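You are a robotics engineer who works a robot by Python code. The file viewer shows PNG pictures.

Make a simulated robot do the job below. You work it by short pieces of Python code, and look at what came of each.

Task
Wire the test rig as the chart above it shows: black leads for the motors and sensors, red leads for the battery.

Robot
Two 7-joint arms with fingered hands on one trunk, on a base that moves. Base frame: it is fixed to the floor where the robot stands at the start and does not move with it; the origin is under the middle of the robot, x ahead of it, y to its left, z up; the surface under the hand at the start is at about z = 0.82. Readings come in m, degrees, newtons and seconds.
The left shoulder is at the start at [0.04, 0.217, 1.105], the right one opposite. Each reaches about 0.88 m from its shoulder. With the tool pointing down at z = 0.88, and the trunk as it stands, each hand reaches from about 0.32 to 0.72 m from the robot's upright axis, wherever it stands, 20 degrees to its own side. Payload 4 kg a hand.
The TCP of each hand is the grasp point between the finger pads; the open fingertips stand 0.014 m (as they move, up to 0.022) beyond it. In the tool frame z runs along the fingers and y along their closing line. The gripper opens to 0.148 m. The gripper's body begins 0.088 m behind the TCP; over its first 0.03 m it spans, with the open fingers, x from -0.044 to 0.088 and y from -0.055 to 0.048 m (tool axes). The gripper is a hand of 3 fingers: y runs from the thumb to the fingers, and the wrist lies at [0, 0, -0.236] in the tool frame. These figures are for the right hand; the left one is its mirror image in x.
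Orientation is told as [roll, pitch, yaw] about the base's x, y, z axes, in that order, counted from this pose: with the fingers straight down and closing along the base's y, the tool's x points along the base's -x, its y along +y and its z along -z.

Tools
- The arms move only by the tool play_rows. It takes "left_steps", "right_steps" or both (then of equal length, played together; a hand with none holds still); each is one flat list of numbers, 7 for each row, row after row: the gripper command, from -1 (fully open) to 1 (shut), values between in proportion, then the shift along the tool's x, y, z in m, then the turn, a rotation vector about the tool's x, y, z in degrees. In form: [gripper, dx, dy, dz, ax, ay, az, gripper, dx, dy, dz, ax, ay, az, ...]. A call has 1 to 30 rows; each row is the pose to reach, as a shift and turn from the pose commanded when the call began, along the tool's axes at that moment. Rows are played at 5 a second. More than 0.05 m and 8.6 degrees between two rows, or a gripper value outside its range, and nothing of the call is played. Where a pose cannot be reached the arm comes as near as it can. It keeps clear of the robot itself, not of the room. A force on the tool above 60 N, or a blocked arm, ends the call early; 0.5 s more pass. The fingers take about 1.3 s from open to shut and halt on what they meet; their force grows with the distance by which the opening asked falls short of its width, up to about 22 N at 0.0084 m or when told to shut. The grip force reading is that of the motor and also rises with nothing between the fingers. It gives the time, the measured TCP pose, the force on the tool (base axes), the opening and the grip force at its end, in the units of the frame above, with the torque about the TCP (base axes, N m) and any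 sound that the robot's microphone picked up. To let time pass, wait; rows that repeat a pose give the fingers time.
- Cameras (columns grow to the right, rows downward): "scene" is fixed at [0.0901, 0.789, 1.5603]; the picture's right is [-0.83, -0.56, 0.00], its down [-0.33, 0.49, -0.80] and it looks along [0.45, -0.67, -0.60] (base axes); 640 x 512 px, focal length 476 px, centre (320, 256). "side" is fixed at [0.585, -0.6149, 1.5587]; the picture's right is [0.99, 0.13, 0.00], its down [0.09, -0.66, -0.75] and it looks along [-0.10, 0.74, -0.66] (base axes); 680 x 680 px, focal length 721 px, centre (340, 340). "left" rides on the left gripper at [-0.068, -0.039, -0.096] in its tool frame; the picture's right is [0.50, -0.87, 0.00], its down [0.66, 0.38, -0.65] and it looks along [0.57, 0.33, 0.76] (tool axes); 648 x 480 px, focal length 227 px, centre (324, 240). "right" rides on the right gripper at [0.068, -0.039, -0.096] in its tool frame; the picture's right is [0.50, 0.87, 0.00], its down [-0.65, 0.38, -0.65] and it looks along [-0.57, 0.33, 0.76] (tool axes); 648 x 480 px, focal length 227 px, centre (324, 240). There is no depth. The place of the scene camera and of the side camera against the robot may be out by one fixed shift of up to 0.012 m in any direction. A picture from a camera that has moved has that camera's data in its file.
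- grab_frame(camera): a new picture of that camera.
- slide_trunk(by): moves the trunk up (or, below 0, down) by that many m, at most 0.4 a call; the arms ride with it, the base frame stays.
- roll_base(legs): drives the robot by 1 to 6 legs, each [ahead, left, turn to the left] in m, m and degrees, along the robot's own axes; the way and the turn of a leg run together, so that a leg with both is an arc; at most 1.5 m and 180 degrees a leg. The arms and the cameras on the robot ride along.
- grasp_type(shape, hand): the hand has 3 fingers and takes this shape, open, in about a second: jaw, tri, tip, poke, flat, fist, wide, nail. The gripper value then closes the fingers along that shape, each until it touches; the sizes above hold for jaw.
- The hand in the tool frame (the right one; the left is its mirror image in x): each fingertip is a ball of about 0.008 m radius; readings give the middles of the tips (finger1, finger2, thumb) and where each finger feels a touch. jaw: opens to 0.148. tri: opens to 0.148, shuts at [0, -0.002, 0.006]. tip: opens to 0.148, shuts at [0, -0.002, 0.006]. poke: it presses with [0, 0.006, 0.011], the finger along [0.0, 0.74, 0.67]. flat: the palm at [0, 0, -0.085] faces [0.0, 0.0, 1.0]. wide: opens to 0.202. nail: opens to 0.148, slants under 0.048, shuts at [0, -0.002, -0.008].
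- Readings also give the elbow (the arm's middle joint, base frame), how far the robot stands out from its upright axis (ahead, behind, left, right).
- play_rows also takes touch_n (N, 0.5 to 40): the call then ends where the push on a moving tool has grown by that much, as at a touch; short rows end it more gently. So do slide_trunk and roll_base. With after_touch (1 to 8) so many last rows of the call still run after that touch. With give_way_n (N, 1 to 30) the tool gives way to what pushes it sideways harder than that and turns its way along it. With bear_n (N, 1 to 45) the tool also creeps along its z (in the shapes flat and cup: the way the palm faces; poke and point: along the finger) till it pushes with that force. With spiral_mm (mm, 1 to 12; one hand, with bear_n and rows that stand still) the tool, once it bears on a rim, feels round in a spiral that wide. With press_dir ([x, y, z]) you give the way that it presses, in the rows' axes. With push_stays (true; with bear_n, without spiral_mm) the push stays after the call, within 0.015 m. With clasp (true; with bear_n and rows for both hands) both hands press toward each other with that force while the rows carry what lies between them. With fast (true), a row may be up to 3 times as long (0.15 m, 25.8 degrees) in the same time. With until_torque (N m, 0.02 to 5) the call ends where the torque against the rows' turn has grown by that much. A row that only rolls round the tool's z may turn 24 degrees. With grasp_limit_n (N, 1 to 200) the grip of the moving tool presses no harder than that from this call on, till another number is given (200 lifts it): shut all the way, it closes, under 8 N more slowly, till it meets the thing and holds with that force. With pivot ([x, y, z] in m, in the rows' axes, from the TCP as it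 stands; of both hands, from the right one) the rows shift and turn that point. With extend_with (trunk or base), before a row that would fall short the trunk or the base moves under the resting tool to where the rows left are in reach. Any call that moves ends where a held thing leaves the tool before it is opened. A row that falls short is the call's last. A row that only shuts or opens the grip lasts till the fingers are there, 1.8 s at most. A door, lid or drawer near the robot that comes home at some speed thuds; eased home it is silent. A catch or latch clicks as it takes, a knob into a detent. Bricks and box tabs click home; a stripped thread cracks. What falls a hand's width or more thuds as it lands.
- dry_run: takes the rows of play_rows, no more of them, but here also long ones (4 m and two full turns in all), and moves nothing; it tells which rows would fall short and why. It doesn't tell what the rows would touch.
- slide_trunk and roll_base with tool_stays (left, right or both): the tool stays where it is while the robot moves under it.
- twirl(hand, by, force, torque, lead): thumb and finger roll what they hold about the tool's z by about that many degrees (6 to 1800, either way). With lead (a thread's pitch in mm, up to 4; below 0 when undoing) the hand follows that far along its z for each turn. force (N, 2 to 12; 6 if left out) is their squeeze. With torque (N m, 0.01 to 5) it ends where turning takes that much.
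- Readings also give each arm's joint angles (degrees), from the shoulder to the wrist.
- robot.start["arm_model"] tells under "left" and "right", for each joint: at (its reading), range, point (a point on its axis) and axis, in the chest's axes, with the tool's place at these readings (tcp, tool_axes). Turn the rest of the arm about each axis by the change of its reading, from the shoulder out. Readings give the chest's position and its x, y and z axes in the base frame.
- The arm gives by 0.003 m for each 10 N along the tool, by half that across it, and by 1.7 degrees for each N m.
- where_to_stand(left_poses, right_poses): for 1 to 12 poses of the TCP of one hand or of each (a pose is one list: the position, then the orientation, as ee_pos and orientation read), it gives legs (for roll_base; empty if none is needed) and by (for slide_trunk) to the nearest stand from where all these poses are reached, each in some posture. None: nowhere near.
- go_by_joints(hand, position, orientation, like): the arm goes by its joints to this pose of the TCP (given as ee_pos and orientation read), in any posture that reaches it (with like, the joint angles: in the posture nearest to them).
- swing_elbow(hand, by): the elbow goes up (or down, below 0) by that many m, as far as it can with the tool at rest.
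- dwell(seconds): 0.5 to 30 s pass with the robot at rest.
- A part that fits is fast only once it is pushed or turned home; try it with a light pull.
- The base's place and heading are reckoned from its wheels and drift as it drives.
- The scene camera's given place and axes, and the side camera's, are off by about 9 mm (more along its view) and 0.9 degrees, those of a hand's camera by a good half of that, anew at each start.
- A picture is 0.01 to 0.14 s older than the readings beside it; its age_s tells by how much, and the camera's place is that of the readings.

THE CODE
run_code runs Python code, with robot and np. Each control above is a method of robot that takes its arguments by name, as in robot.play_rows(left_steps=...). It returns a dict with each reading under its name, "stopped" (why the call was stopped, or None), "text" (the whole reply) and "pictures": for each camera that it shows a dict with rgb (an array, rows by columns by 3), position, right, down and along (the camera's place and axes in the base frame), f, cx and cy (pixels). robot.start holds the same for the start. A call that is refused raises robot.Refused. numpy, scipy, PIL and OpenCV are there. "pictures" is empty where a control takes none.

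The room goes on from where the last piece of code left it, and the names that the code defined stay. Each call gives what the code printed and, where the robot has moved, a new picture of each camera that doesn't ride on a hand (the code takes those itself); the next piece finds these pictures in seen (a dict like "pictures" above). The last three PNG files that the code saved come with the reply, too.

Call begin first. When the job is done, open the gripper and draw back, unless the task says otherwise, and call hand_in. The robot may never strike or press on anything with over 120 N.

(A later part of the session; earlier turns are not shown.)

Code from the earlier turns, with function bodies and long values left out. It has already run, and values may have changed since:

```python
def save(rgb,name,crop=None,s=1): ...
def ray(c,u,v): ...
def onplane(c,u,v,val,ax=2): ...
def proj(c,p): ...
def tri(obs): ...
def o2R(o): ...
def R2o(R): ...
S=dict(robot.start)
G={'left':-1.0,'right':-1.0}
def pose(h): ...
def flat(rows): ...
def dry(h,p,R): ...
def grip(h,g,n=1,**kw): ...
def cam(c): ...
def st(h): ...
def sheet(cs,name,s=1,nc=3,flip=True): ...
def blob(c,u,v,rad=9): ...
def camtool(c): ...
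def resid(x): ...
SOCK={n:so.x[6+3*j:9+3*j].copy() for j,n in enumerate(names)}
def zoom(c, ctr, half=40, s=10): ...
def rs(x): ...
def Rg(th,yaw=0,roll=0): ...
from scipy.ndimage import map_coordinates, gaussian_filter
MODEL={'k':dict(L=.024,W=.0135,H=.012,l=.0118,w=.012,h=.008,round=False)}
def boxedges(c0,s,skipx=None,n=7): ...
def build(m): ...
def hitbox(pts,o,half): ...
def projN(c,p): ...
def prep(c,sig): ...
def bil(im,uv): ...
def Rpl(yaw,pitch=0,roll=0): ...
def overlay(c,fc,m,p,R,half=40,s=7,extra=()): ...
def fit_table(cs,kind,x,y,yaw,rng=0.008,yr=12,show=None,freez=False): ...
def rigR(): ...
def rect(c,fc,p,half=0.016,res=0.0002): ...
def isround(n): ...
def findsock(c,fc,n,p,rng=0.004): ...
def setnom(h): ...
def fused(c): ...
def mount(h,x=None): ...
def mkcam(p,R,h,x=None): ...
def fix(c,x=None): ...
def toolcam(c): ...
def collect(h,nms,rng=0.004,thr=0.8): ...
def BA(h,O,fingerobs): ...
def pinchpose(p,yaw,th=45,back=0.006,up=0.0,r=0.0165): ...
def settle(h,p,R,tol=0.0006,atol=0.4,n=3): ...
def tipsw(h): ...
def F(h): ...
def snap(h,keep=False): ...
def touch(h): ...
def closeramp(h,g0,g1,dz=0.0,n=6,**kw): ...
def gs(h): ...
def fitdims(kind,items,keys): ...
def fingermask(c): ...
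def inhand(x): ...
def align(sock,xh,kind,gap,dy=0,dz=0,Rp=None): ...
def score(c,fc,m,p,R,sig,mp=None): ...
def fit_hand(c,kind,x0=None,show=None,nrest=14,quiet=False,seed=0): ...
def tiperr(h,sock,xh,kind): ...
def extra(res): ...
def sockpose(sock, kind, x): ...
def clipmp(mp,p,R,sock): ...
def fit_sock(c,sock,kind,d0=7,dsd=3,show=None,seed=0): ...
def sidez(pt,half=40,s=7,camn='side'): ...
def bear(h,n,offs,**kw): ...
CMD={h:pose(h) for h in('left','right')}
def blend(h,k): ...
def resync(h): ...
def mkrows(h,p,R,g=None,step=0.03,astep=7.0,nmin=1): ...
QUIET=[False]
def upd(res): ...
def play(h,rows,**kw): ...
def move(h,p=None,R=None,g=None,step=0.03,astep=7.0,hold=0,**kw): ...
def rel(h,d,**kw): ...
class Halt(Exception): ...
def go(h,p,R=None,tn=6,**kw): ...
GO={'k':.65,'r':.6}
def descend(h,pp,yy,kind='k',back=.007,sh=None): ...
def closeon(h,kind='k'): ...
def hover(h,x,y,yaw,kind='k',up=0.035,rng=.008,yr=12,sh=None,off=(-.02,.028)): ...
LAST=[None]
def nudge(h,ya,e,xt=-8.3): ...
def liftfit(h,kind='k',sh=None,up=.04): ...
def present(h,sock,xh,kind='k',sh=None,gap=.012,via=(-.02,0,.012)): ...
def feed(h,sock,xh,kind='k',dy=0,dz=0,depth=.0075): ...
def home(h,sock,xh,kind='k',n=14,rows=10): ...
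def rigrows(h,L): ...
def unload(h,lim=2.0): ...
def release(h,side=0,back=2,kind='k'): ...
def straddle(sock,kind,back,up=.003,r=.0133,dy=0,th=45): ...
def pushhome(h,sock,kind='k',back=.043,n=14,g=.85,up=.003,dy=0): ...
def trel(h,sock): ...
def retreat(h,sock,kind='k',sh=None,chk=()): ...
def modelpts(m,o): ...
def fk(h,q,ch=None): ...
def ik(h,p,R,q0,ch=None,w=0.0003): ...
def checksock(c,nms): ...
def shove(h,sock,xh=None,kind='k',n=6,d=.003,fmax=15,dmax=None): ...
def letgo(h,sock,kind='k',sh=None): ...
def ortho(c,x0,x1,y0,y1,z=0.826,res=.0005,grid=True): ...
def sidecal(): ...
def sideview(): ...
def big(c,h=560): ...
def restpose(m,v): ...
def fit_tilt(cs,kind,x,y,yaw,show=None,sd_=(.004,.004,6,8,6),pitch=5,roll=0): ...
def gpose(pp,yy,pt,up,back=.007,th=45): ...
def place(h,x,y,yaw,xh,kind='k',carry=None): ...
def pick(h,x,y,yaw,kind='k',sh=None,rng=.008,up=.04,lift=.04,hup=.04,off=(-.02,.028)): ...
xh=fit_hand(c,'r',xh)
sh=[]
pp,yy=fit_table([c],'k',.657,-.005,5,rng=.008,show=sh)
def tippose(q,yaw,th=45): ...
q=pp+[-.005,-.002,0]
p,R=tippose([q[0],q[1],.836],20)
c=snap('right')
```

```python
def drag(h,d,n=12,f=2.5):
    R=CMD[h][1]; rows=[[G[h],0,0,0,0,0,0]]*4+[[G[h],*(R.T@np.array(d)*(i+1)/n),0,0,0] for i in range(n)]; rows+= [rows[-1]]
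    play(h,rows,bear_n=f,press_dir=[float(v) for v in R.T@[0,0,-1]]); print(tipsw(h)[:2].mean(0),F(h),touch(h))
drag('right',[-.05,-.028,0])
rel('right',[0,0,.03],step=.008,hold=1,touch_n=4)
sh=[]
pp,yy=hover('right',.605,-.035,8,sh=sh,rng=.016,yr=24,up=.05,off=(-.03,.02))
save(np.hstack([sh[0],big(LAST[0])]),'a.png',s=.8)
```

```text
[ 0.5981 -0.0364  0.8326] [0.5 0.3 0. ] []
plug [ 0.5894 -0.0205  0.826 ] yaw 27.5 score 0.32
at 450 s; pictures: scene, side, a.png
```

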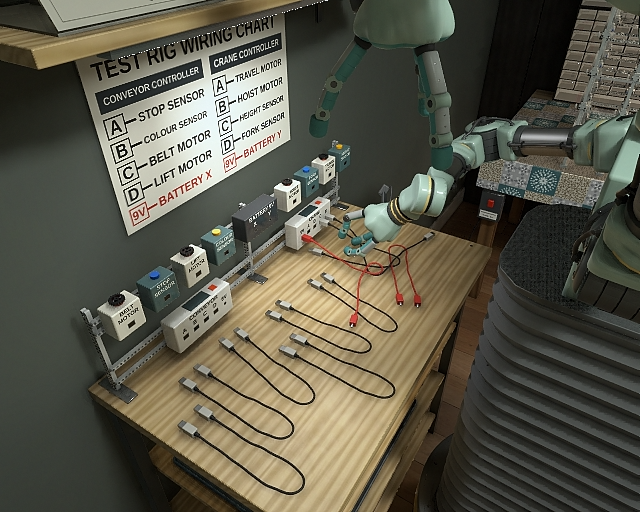

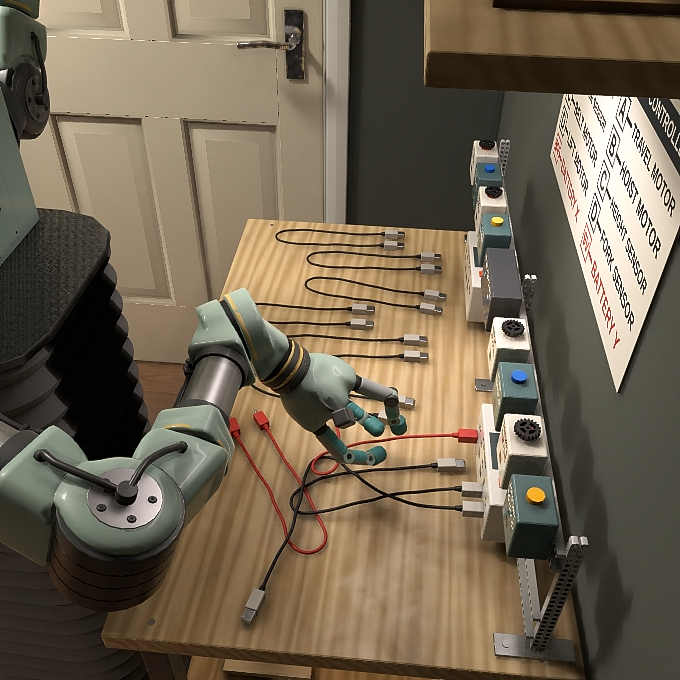

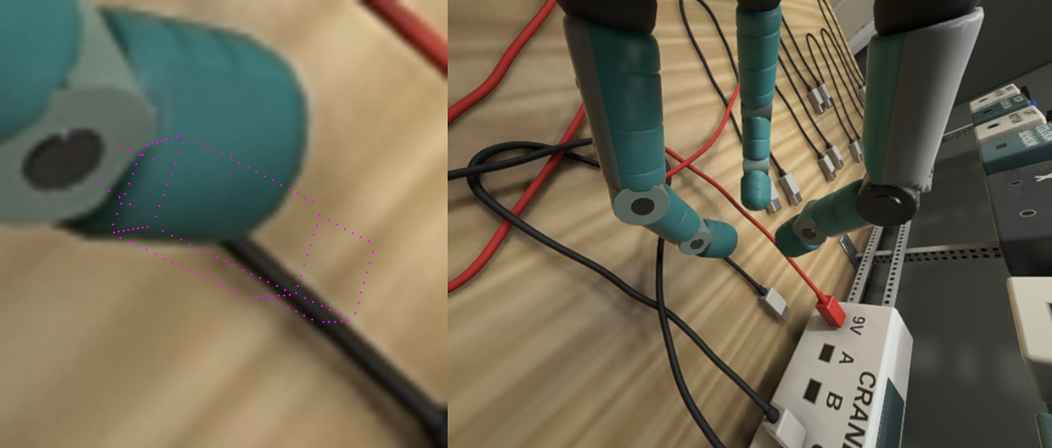

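```python
im=ortho(LAST[0],.55,.69,-.08,.06,z=.823,res=.0002)
save(im,'b.png',s=.8)
gq=im.astype(float).mean(2)
for x in [.635,.625,.615,.605]:
    row=gq[int((.69-x)/.0002)]; ys=.06-np.arange(len(row))*.0002; k=(ys<0.0)&(ys>-.03); i=np.argmin(gaussian_filter(row,8)[k]); print(x,ys[k][i].round(4))
```

```text
0.635 -0.011
0.625 -0.013
0.615 -0.0144
0.605 -0.0168
at 450 s; pictures: b.png
```

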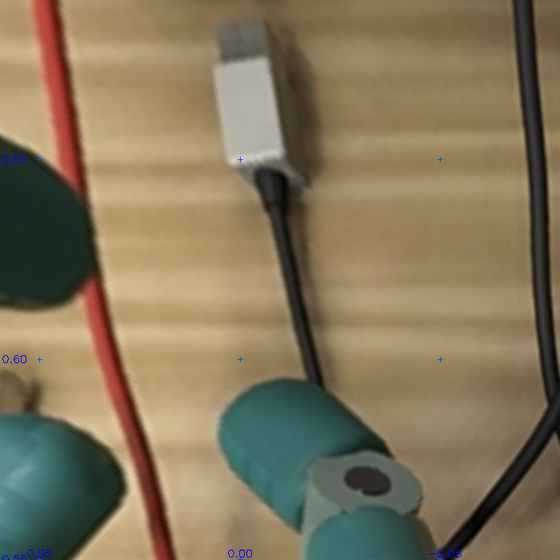

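```python
def cpose(q,yaw,r,th=45):
    R=Rg(th,yaw); return np.array(q)-R@[0,r/2,.006],R
p,R=cpose([.615,-.03,.885],25,.014); go('right',p,R,g=.82)
p,R=cpose([.622,-.022,.85],25,.014); go('right',p,R,tn=3)
p,R=cpose([.627,-.0128,.838],25,.014); go('right',p,R,tn=3,hold=1)
p,R=cpose([.627,-.0128,.826],25,.014); move('right',p,R,step=.002,touch_n=2.5); print(tipsw('right'),F('right'),touch('right'))
c1=snap('right')
play('right',rigrows('right',[(.86,(0,0,-1)),(.9,(0,0,-2)),(.94,(0,0,-3)),(.98,(0,0,-3.5)),(1,(0,0,-3.5)),(1,(0,0,-3.5))])); gs('right'); print(tipsw('right'))
c2=snap('right')
rel('right',[-.02,-.008,.001],step=.005,touch_n=5,hold=1); c3=snap('right'); gs('right')
save(np.hstack([zoom(c_,(325,215),70,4)[0] for c_ in(c1,c2,c3)]),'a.png')
```

```text
STOPPED: stopped in row 7 (right hand): the force on the tool changed by as much as was asked; the commanded pose now l
[[ 0.6324 -0.0231  0.8286]
 [ 0.6216 -0.0018  0.8288]
 [ 0.6404 -0.007   0.8432]] [ 0.4 -0.8  0.9] ['right_touch: [[0.0088, 0.0098, 0.0146], [-0.0085, 0.0106, 0.0151], -]']
w 0.0 ff 22.0 F [ 1.  -0.4  4.1] tips [[0.0054, 0.003, 0.0068], [-0.0046, 0.0036, 0.0079], [-0.0002, -0.0063, 0.0084]] []
[[ 0.6332 -0.019   0.8295]
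 [ 0.6294 -0.0098  0.8283]
 [ 0.6379 -0.0107  0.8349]]
w 0.0 ff 22.2 F [1.  0.  1.6] tips [[0.0054, 0.003, 0.0068], [-0.0046, 0.0036, 0.0079], [-0.0002, -0.0063, 0.0084]] []
at 468 s; pictures: scene, side, a.png
```

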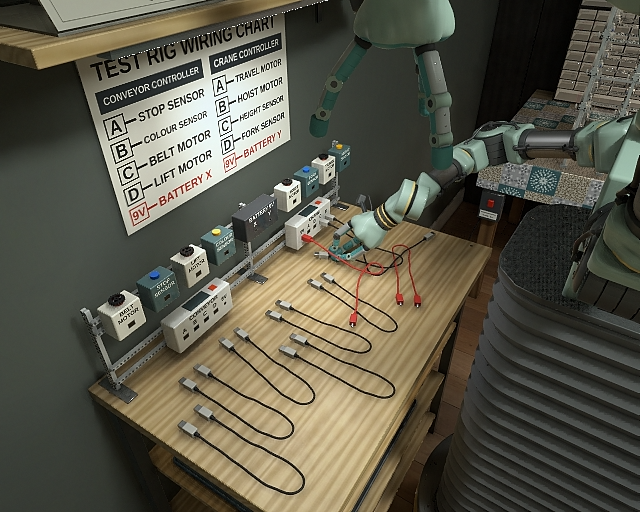

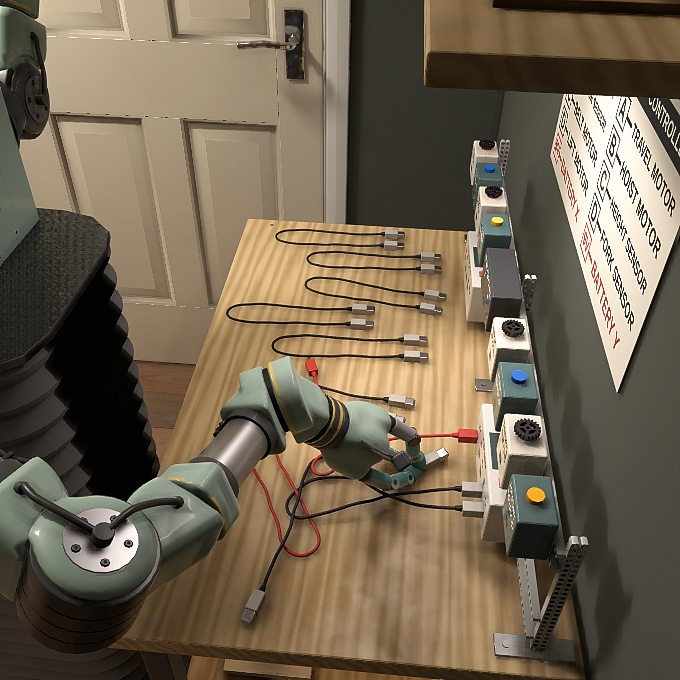

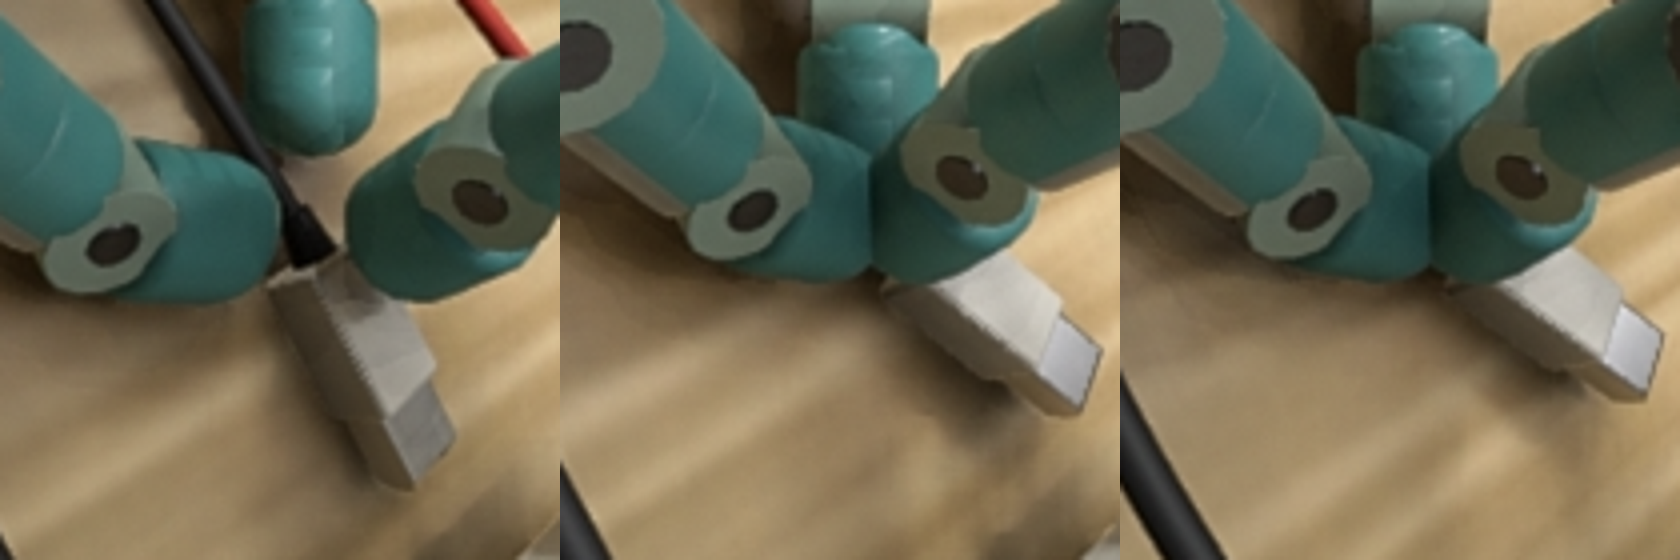

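```python
p,R=CMD['right']; move('right',p+[-.028,-.016,0],Rg(45,5),step=.004,astep=3,touch_n=6,hold=1); print(F('right'))
play('right',rigrows('right',[(.9,(0,0,2)),(.8,(0,0,4)),(.7,(0,0,6)),(.6,(0,0,8)),(.6,(0,0,12))])); gs('right')
rel('right',[0,0,.03],step=.008,touch_n=4)
sh=[]
pp,yy=hover('right',.605,-.036,12,sh=sh,rng=.012,yr=24,up=.05,off=(-.035,.015))
save(np.hstack([sh[0],big(LAST[0])]),'a.png',s=.8)
```

```text
[0.8 0.  1.4]
w 0.029 ff 0.1 F [ 0.   0.3 -0.7] tips [[0.0201, 0.0109, 0.0063], [-0.0193, 0.0108, 0.0053], [0.0001, -0.0229, 0.0055]] []
plug [ 0.6213 -0.0233  0.826 ] yaw -0.2 score 0.66
at 478 s; pictures: scene, side, a.png
```

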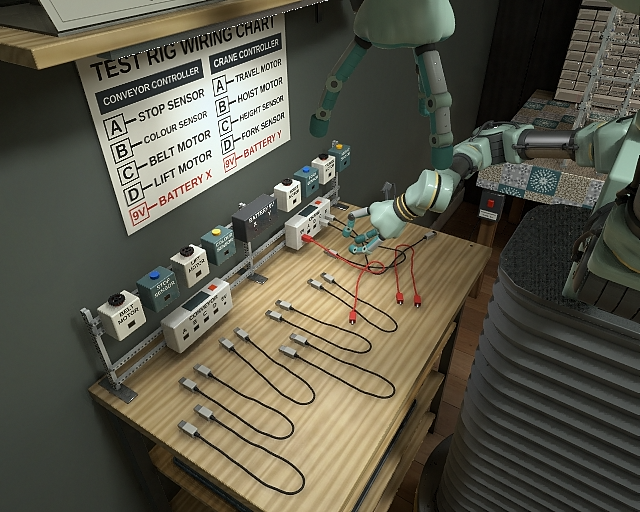

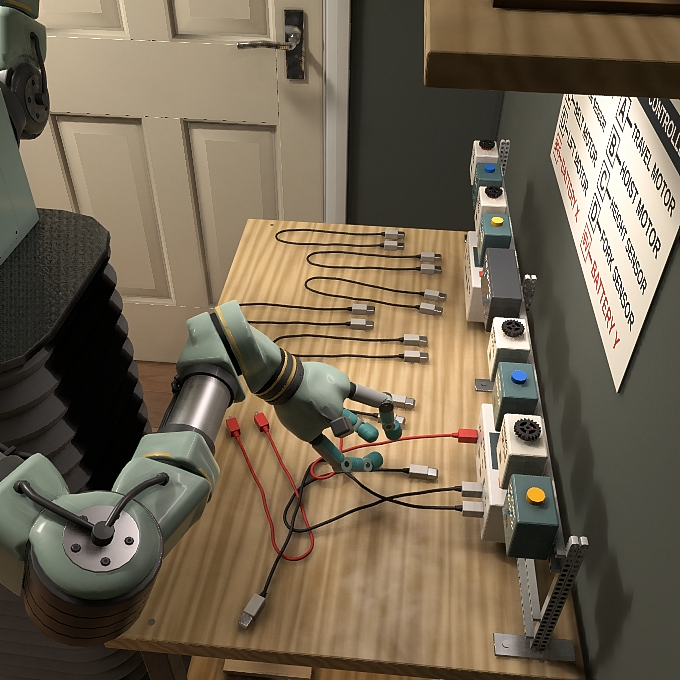

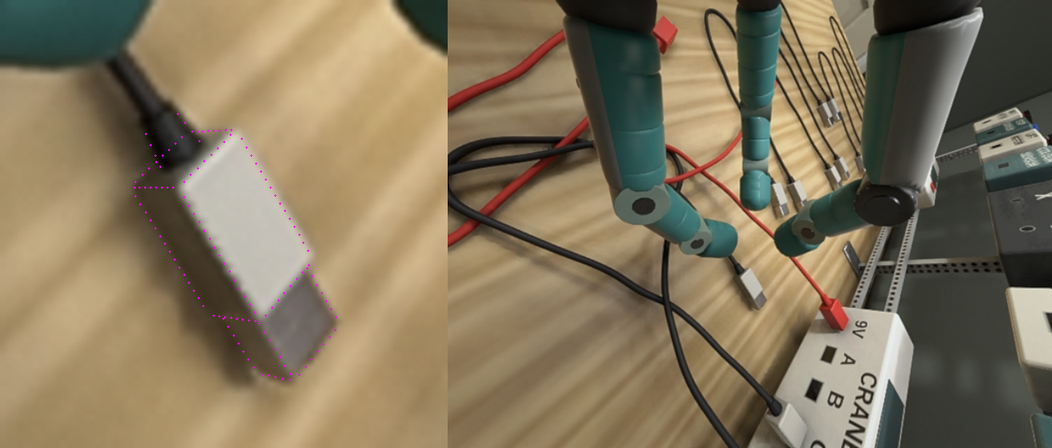

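```python
def grab(h,pp,yy,kind='k',sh=None,hup=.05,lift=.04):
    p,R=pinchpose(pp,yy,up=hup); go(h,p,R,g=GO[kind])
    q,ya,e,fz=descend(h,pp,yy,kind=kind,sh=sh)
    if fz.max()>.0115 or abs(e[1])>3 or abs(e[0]+8.3)>3: raise Halt('check the straddle')
    nudge(h,ya,e); closeon(h,kind)
    return liftfit(h,kind,sh=sh,up=lift)
sh=[]
try: xh=grab('right',pp,yy,sh=sh,lift=.06)
finally:
    sh.append(big(snap('right'))); save(np.hstack(sh),'a.png',s=.7)
```

```text
plug [ 0.6205 -0.0238  0.826 ] yaw -1.3 score 0.56
finger z [0.0085 0.0082] mid rel plug [-6.4 -0.5  2.3] F [-0.1  0.1  0.6] ['right_touch: [[0.0137, 0.0138, 0.0151], -, -]']
w 0.0146 ff 21.8 F [-1.1  0.6  0.8] tips [[0.012, 0.0026, 0.0036], [-0.0121, 0.003, 0.0044], [0.0005, -0.0046, 0.0008]] ['right_touch: [[0.0074, 0.0035, 0.0032], [-0.0075, 0.0031, 0.0036], [0.0006, -0.0018, 0.0049]]']
inhand [ 7.9  0.3 -9.9 -0.5  9.6  0.1] sd [0.1 0.1 0.1 0.3 0.3 0.1] sc 0.42 pin [ 0.8  0.  -4.8]
at 491 s; pictures: scene, side, a.png
```

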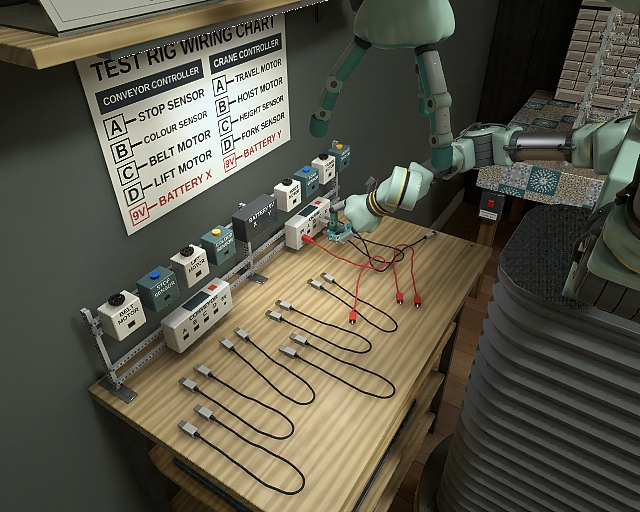

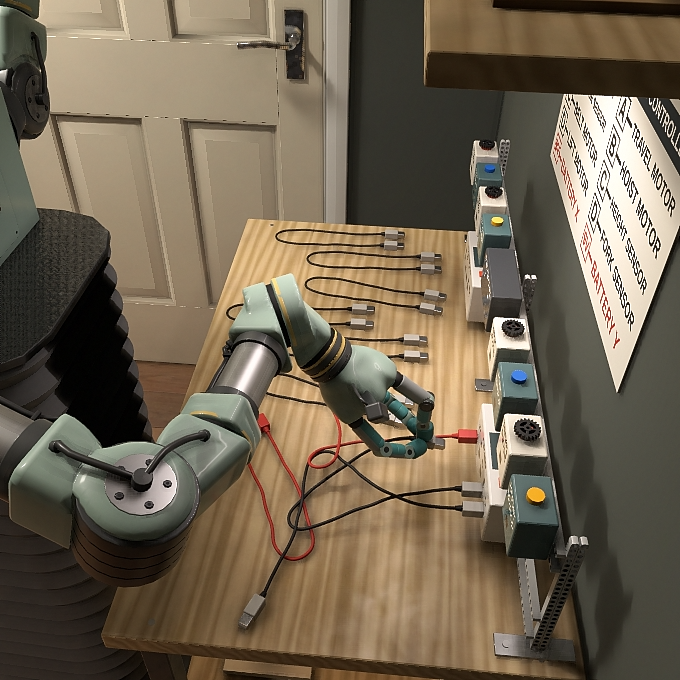

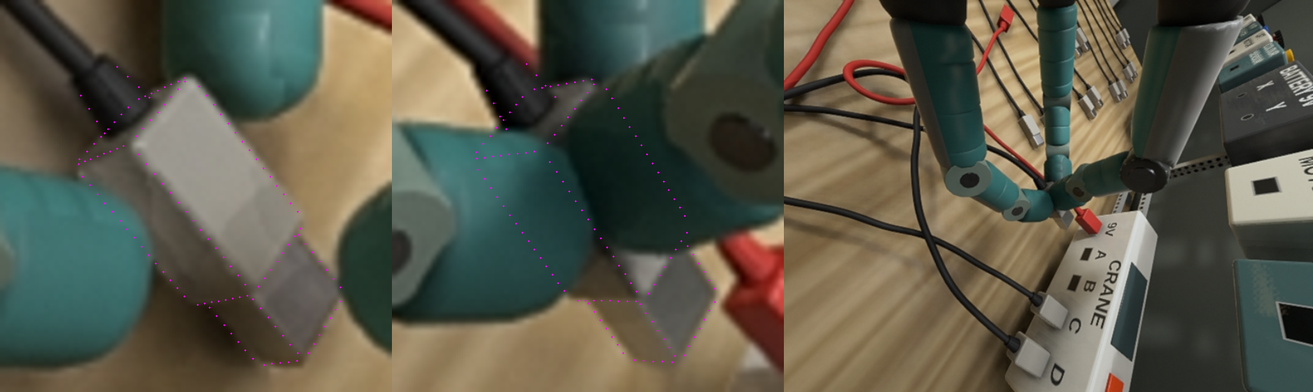

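```python
sh=[]
go('right',[.60,-.06,.96],Rg(48,0),tn=4); go('right',[.61,-.19,.99],Rg(50,0),tn=4); print(F('right')); gs('right')
c=snap('right'); xh=fit_hand(c,'k',xh)
xh=present('right','height',xh,sh=sh,via=(-.015,0,.003))
save(np.hstack(sh),'a.png',s=.8)
```

```text
[-0.2  0.  -0.4]
w 0.0137 ff 21.7 F [-0.2  0.  -0.4] tips [[0.0122, 0.0015, 0.0035], [-0.0121, 0.003, 0.0044], [-0.0003, -0.0037, 0.0014]] ['right_touch: [[0.0072, 0.002, 0.0047], [-0.0073, 0.0026, 0.004], [0.0003, -0.0003, 0.0053]]']
inhand [  7.7   0.2 -10.4   0.6  10.4   0.4] sd [0.3 0.1 0.1 0.4 0.9 0.5] sc 0.39 pin [ 1.2 -0.1 -4.4]
inhand [  7.1   0.1 -11.6   1.   11.2   0.8] sd [0.1 0.1 0.1 0.4 0.2 0.1] sc 0.36 pin [ 0.8 -0.3 -5.2]
sock seen [-0.   0.2  1. ] 0.85 tip [-13.2   1.9  -1.3] q [75.8, 43.8, -80.4, 111.6, 53.1, -85.4, -83.2]
at 508 s; pictures: scene, side, a.png
```

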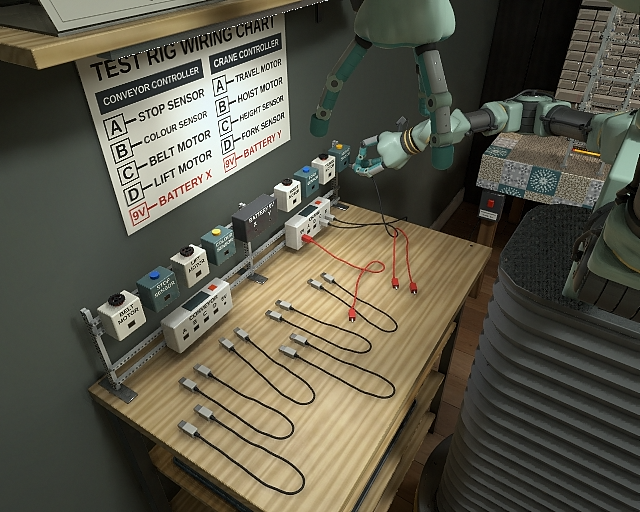

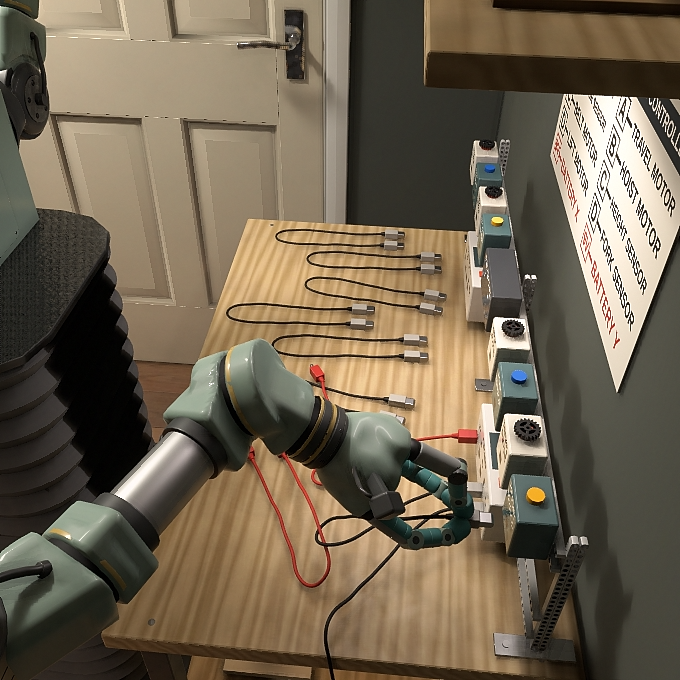

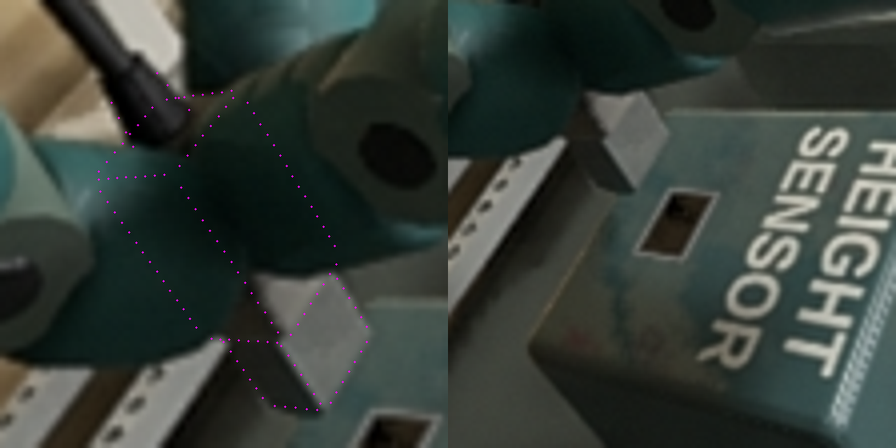

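```python
def insert(h,sock,xh,kind='k',dy=0,dz=0,sh=None):
    e=feed(h,sock,xh,kind,dy=dy,dz=dz,depth=.0065 if kind=='k' else .005)
    ok=shove(h,sock,xh,kind,n=2,fmax=6,dmax=5)
    e=tiperr(h,sock,xh,kind)
    if not ok and e[0]>(4.2 if kind=='k' else 2.5): ok=shove(h,sock,xh,kind,n=4,fmax=15)
    c=snap(h); LAST[0]=c; x=fit_sock(c,sock,kind,d0=min(max(tiperr(h,sock,xh,kind)[0],1),11),dsd=2,show=sh)
    return ok,x
sh=[]
ok,x=insert('right','height',xh,dy=-.0003,dz=.0006,sh=sh); gs('right')
sh.append(zoom(LAST[0],(305,195),40,7)[0]); save(np.hstack(sh),'a.png',s=.8)
```

```text
fed [5.1 0.  0.2] F [-3.4  0.4 -0.5] free
  shove [6.3 0.8 0.7] [-5.3  0.9 -0.1] 0.0115
  shove [10.   1.1  0.9] [-9.6 -0.4  0.7] 0.0125
>> heard: snap
  shove [13.7  1.  -0.3] [-6.6 -0.2 -0.1] 0.0128
insock height [11.4  0.4  0.1 -0.7  4.3  0. ] sd [0.2 0.2 0.2 0.9 3.4 2.7] sc 0.30
w 0.0128 ff 22.5 F [-6.6 -0.2 -0.1] tips [[0.0112, 0.0028, 0.004], [-0.0121, 0.003, 0.0044], [-0.0001, -0.0042, 0.0012]] ['right_touch: [[0.0076, 0.003, 0.0038], [-0.0066, 0.0031, 0.0044], [0.0003, 0.0011, 0.0039]]']
at 519 s; pictures: scene, side, a.png
```

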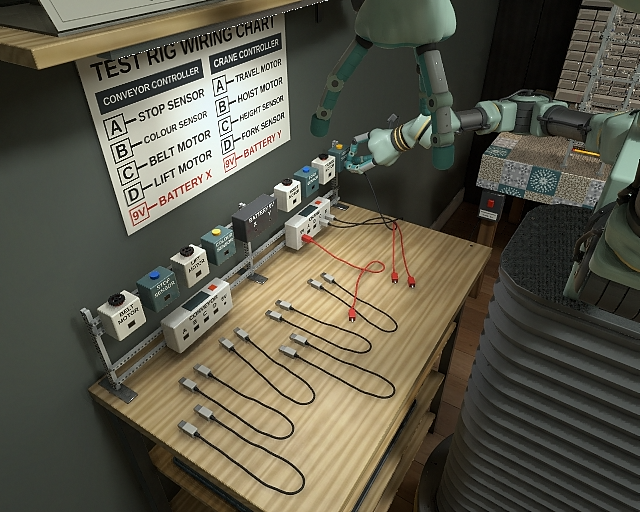

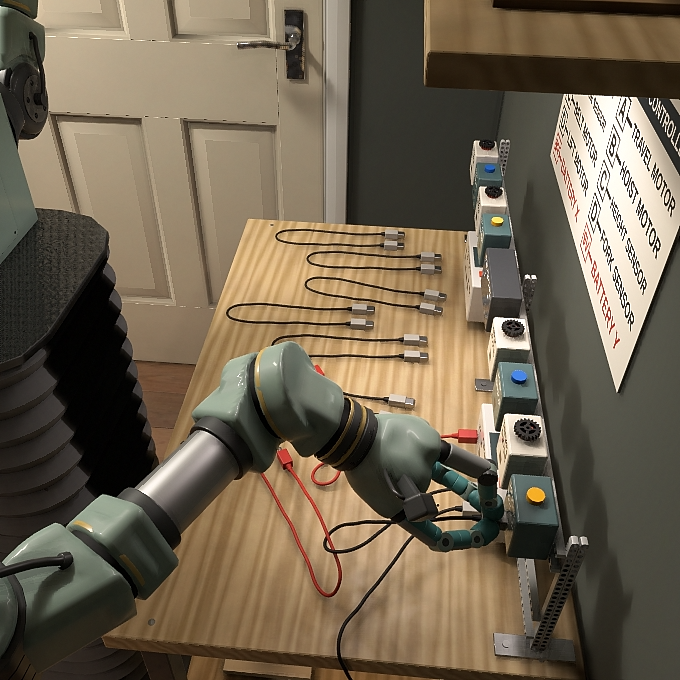

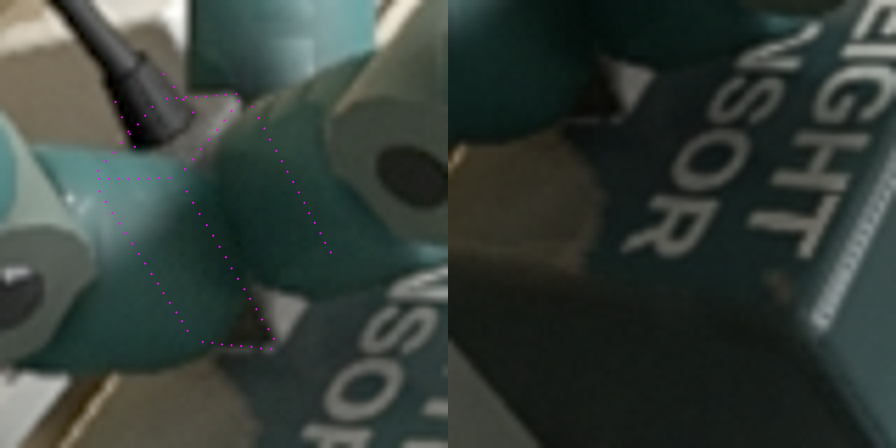

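```python
def letgo(h,sock,kind='k',sh=None):
    unload(h); QUIET[0]=True
    tgt=CMD[h][0]+rigR()@np.array([-13,0,7])*.001; R=CMD[h][1]
    res=play(h,rigrows(h,[(.74,(-1.5,0,0)),(.70,(-4,0,1)),(.64,(-8,0,3)),(.6,(-11,0,5)),(.6,(-13,0,7))]))
    if res.get('stopped'): move(h,tgt,R,g=.6,step=.003)
    QUIET[0]=False
    sg=1 if h=='right' else -1
    rel(h,[-.008,0,.018],step=.006,touch_n=4); rel(h,[-.005,.015*sg,.003],g=.65,hold=2,touch_n=5)
    c=snap(h); LAST[0]=c
    return fit_sock(c,sock,kind,d0=MODEL[kind]['l']*1000-1,dsd=2,show=sh)
sh=[]; letgo('right','height',sh=sh)
go('right',[.60,-.24,1.04],Rg(45,0),tn=4)
go('right',[.56,-.34,.98],Rg(35,30),tn=4,hold=2); c=snap('right'); st('right')
save(np.hstack([sh[0],big(c,560)]),'a.png'); save(ortho(sideview(),.3,.72,-.32,.3),'b.png',s=.7)
```

```text
unloaded F [-0.6  0.  -0.3]
insock height [10.1  0.2  0.4 -1.   0.1 -0.2] sd [0.1 0.  0.1 0.1 0.2 0.2] sc 0.56
right p [np.float64(0.5614003176715316), np.float64(-0.341502318410155), np.float64(0.9816182229357876)] o [np.float64(-35.00752728885557), np.float64(-0.16718996065403022), np.float64(120.01655049559054)] F [0.1, -0.1, -0.1] w 0.0262 ff 0.1 q [76.6, 68.5, -73.7, 105.0, 102.0, -70.5, -154.0] el [0.1993, -0.5451, 1.1552]
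at 533 s; pictures: scene, side, a.png, b.png
```

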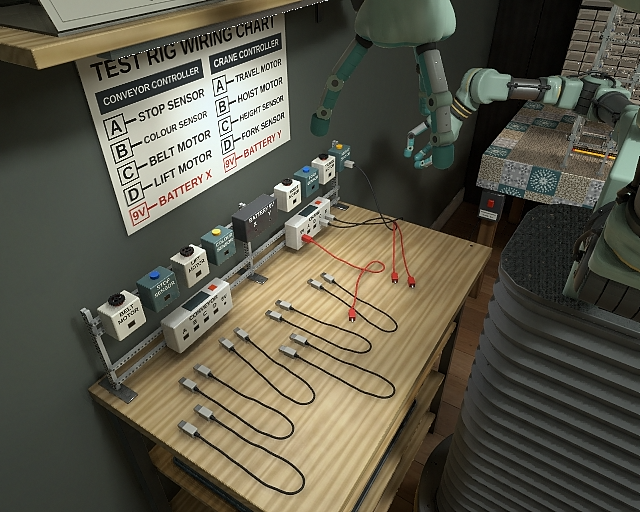

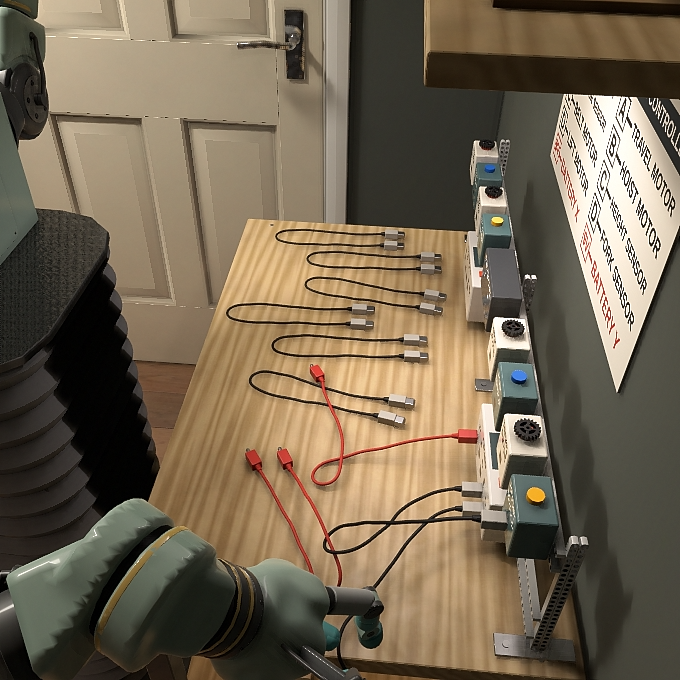

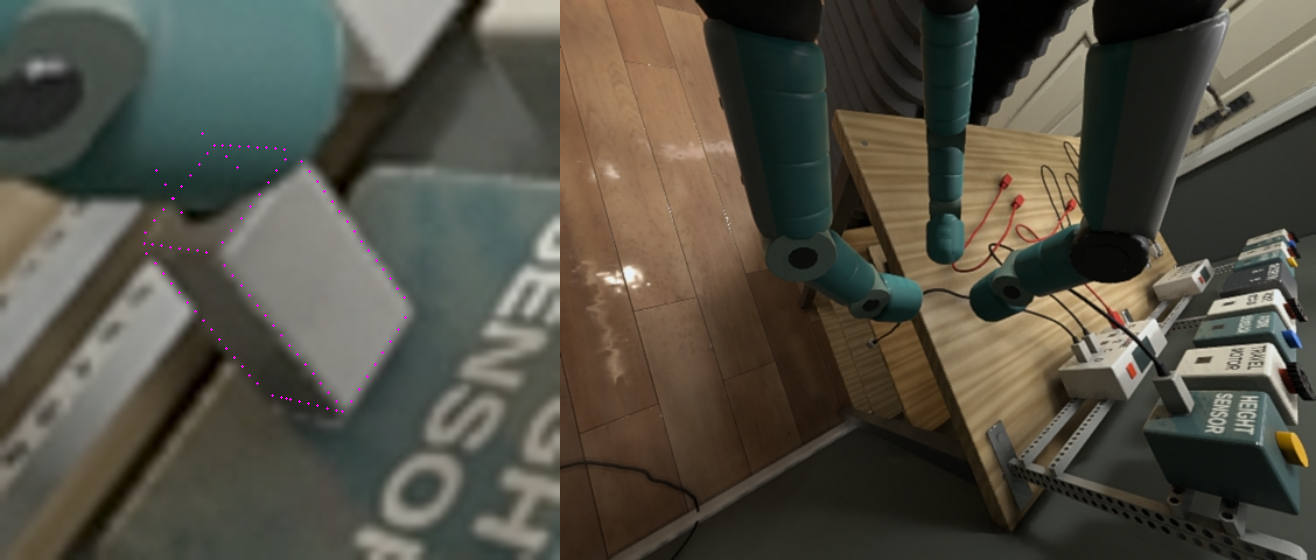

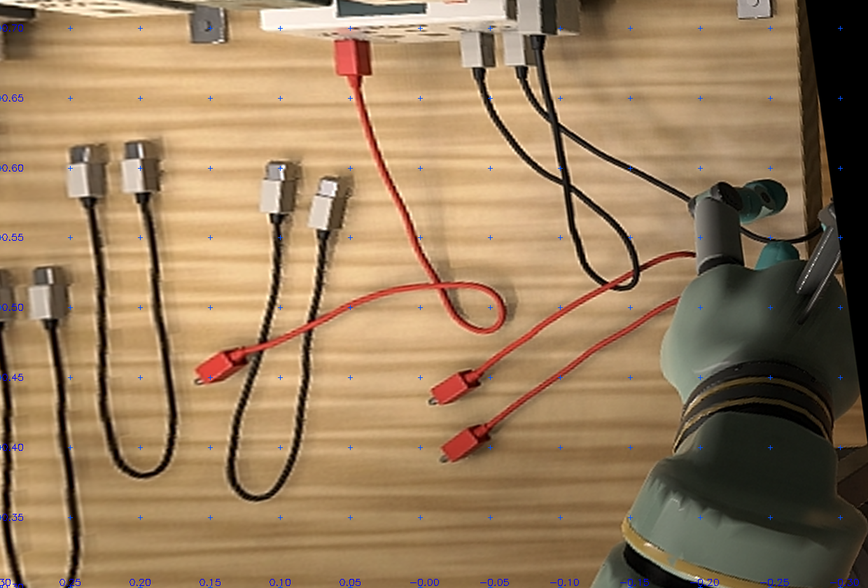

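```python
go('right',[.60,-.30,.98],Rg(45,5),tn=4)
go('right',[.665,-.29,.935],Rg(45,0),tn=4,hold=2); c=snap('right',True); sh=[]
x=fit_sock(c,'height','k',d0=11,dsd=1,show=sh); sh.append(zoom(c,proj(fix(c),SOCK['height']),28,10)[0]); sh.append(sidez(SOCK['height'],28,10))
save(np.hstack(sh),'a.png')
```

```text
insock height [ 2.   0.1 -0.3  0.7 -5.4  4.7] sd [1.4 0.1 0.1 0.5 3.2 1.2] sc 0.21
at 540 s; pictures: scene, side, a.png
```

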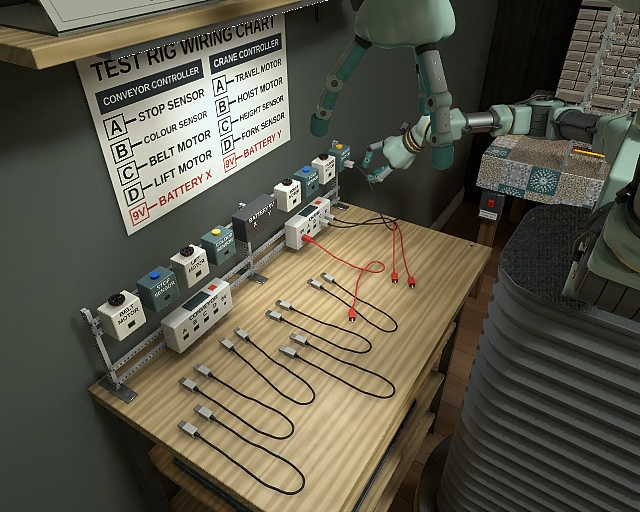

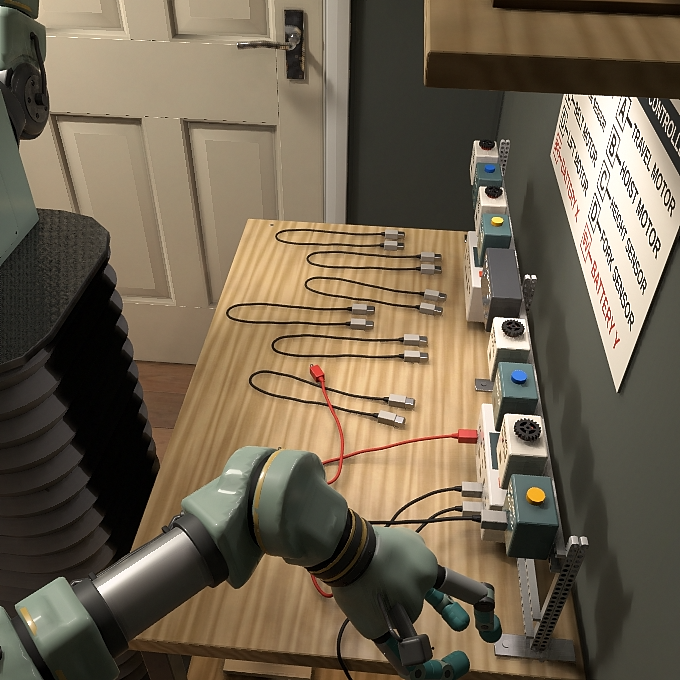

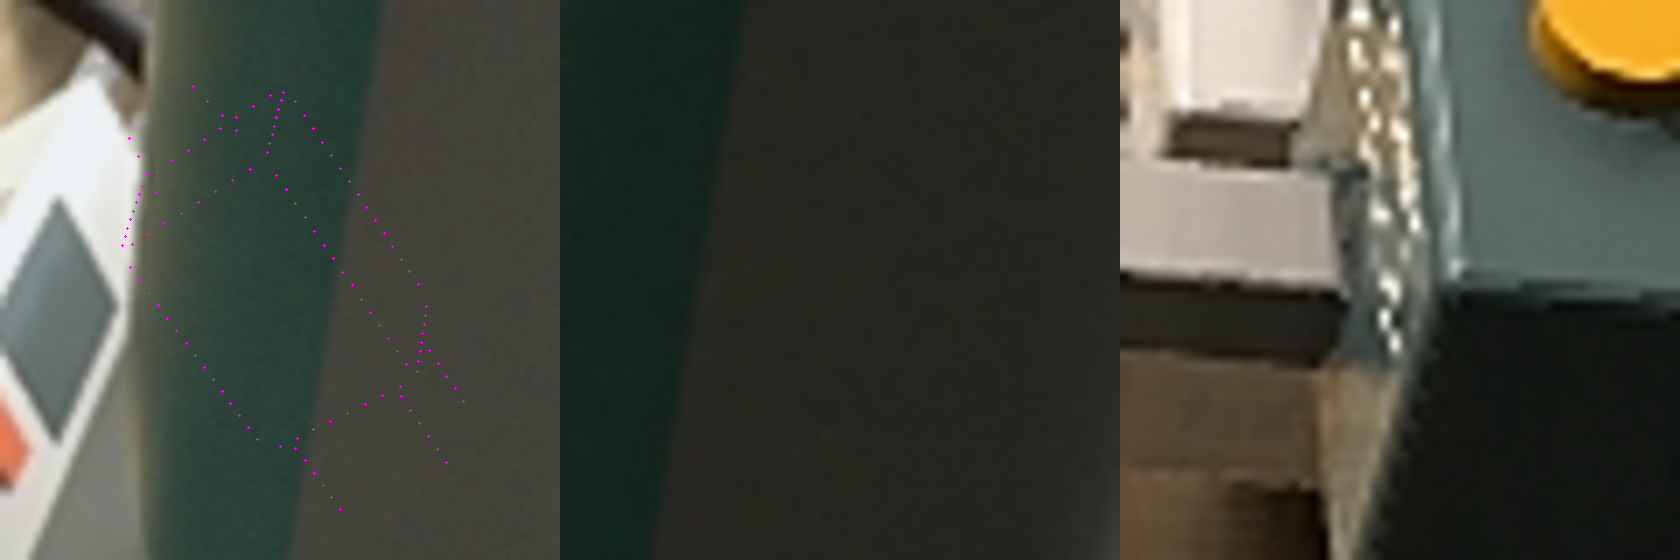

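```python
def pushhome(h,sock,kind='k',back=.044,dy=0,dz=0,fmax=15,over=False):
    if over:
        p,R=straddle(sock,kind,back,up=.03,r=.0105,dy=dy); go(h,p,R,g=.7,tn=4)
    p,R=straddle(sock,kind,back,up=.007+dz,r=.0105,dy=dy); go(h,p,R,step=.005,tn=4,g=.7)
    p,R=straddle(sock,kind,back,up=.003+dz,r=.0105,dy=dy); move(h,p,R,step=.002,g=.75)
    play(h,[[g,0,0,0,0,0,0] for g in(.8,.85,.88,.9,.92,.92,.92)])
    rel(h,rigR()@[.003,0,0],step=.0015,hold=1); t=trel(h,sock); print('straddle',t.tolist(),F(h))
    off=t[:2].mean(0)
    if abs(off[1]-dy*1000)>1 or abs(off[2]-3-dz*1000)>1: rel(h,rigR()@[0,-(off[1]-dy*1000)*.0007,-(off[2]-3-dz*1000)*.0007],hold=1)
    return shove(h,sock,None,n=8,d=.003,fmax=fmax,dmax=-27)
go('right',[.62,-.27,1.02],Rg(45,0),tn=4)
ok=pushhome('right','height',back=.040,over=True,fmax=9)
sh=[]; retreat('right','height',sh=sh); sh.append(sidez(SOCK['height'],28,10)); save(np.hstack(sh),'a.png')
```

```text
straddle [[-38.7, -9.0, 2.9], [-38.6, 8.9, 2.1], [-27.0, -0.0, 14.1]] [-0.8  0.3 -0.1]
  shove [-34.2   0.3   3.4] [-0.1  0.4  0.6] 0.0051
  shove [-31.   -0.4   2.1] [-0.8  0.4  0.3] 0.005
  shove [-30.2  -1.3   2.6] [-3.7  0.3  1.1] 0.005
  shove [-30.4  -1.7   3.4] [-6.6  0.  -0.3] 0.0057
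  shove [-29.5  -0.3   2.8] [-11.6  -0.3   0.5] 0.0055
insock height [11.7  0.1  0.3 -1.2 -1.3  0.4] sd [0.1 0.1 0.1 0.4 0.2 0.4] sc 0.73
at 562 s; pictures: scene, side, a.png
```

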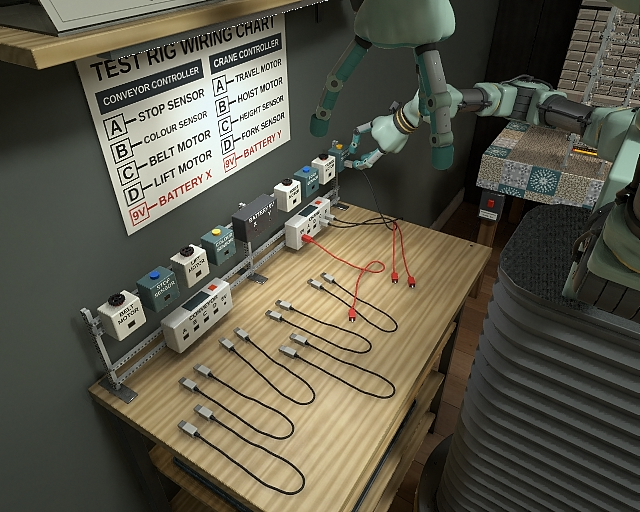

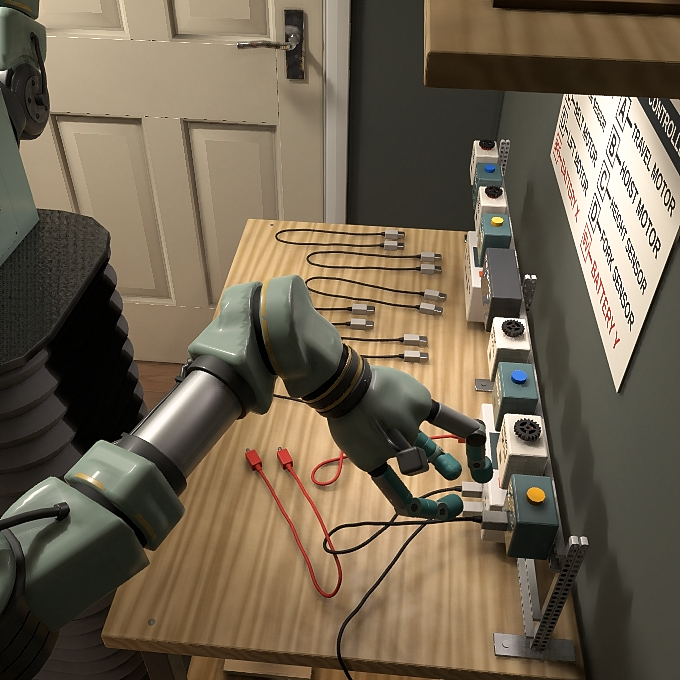

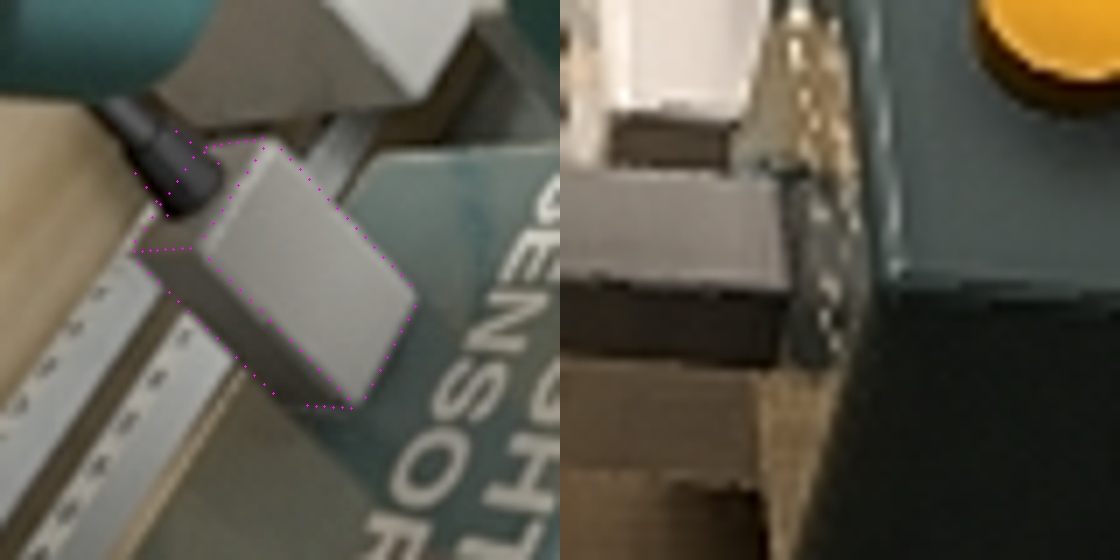

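```python
sh=[]
try:
    go('right',[.62,-.18,1.04],Rg(45,0),tn=4); go('right',[.58,.06,1.0],Rg(45,-5),tn=4)
    xh=pick('right',.574,.066,-8,sh=sh,lift=.06)
    go('right',[.61,-.03,.905],Rg(48,0),tn=4)
    xh=present('right','kB',xh,sh=sh,via=(-.015,0,.012)); gs('right')
finally: save(np.hstack(sh),'a.png',s=.65)
```

```text
plug [0.572  0.0645 0.826 ] yaw -11.2 score 0.60
plug [0.5729 0.0649 0.826 ] yaw -11.9 score 0.49
finger z [0.0086 0.0085] mid rel plug [-8.8 -0.8  2.6] F [-0.2  0.1  1.6] ['right_touch: [[0.0151, 0.014, 0.0153], [-0.0139, 0.0141, 0.0147], -]']
w 0.0143 ff 22.3 F [ 0.1 -0.5  0. ] tips [[0.0122, 0.0029, 0.0037], [-0.0124, 0.0029, 0.0036], [0.0, -0.0053, 0.0]] ['right_touch: [[0.007, 0.0027, 0.0036], [-0.0072, 0.0026, 0.0041], [0.0002, -0.0007, 0.0065]]']
inhand [  8.6   0.2 -10.8   0.8   7.7  -0.9] sd [0.3 0.2 0.2 0.4 0.5 0.3] sc 0.48 pin [ 0.5  0.1 -4.6]
inhand [  8.   -0.3 -10.9   0.1   8.   -1.5] sd [0.1 0.1 0.2 0.1 0.3 0.2] sc 0.40 pin [ 0.2 -0.5 -4.9]
sock seen [ 0.  -0.2  0. ] 0.96 tip [-13.2  -0.1  -0.7] q [77.2, 20.6, -101.0, 98.2, 45.9, -86.3, -62.5]
w 0.0129 ff 22.3 F [ 0.4  0.4 -0.7] tips [[0.0122, 0.0029, 0.0037], [-0.0112, 0.0037, 0.0036], [0.0, -0.0031, 0.0001]] ['right_touch: [[0.0065, 0.0033, 0.0042], [-0.0074, 0.0032, 0.0031], [0.0003, 0.0008, 0.0043]]']
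at 603 s; pictures: scene, side, a.png
```

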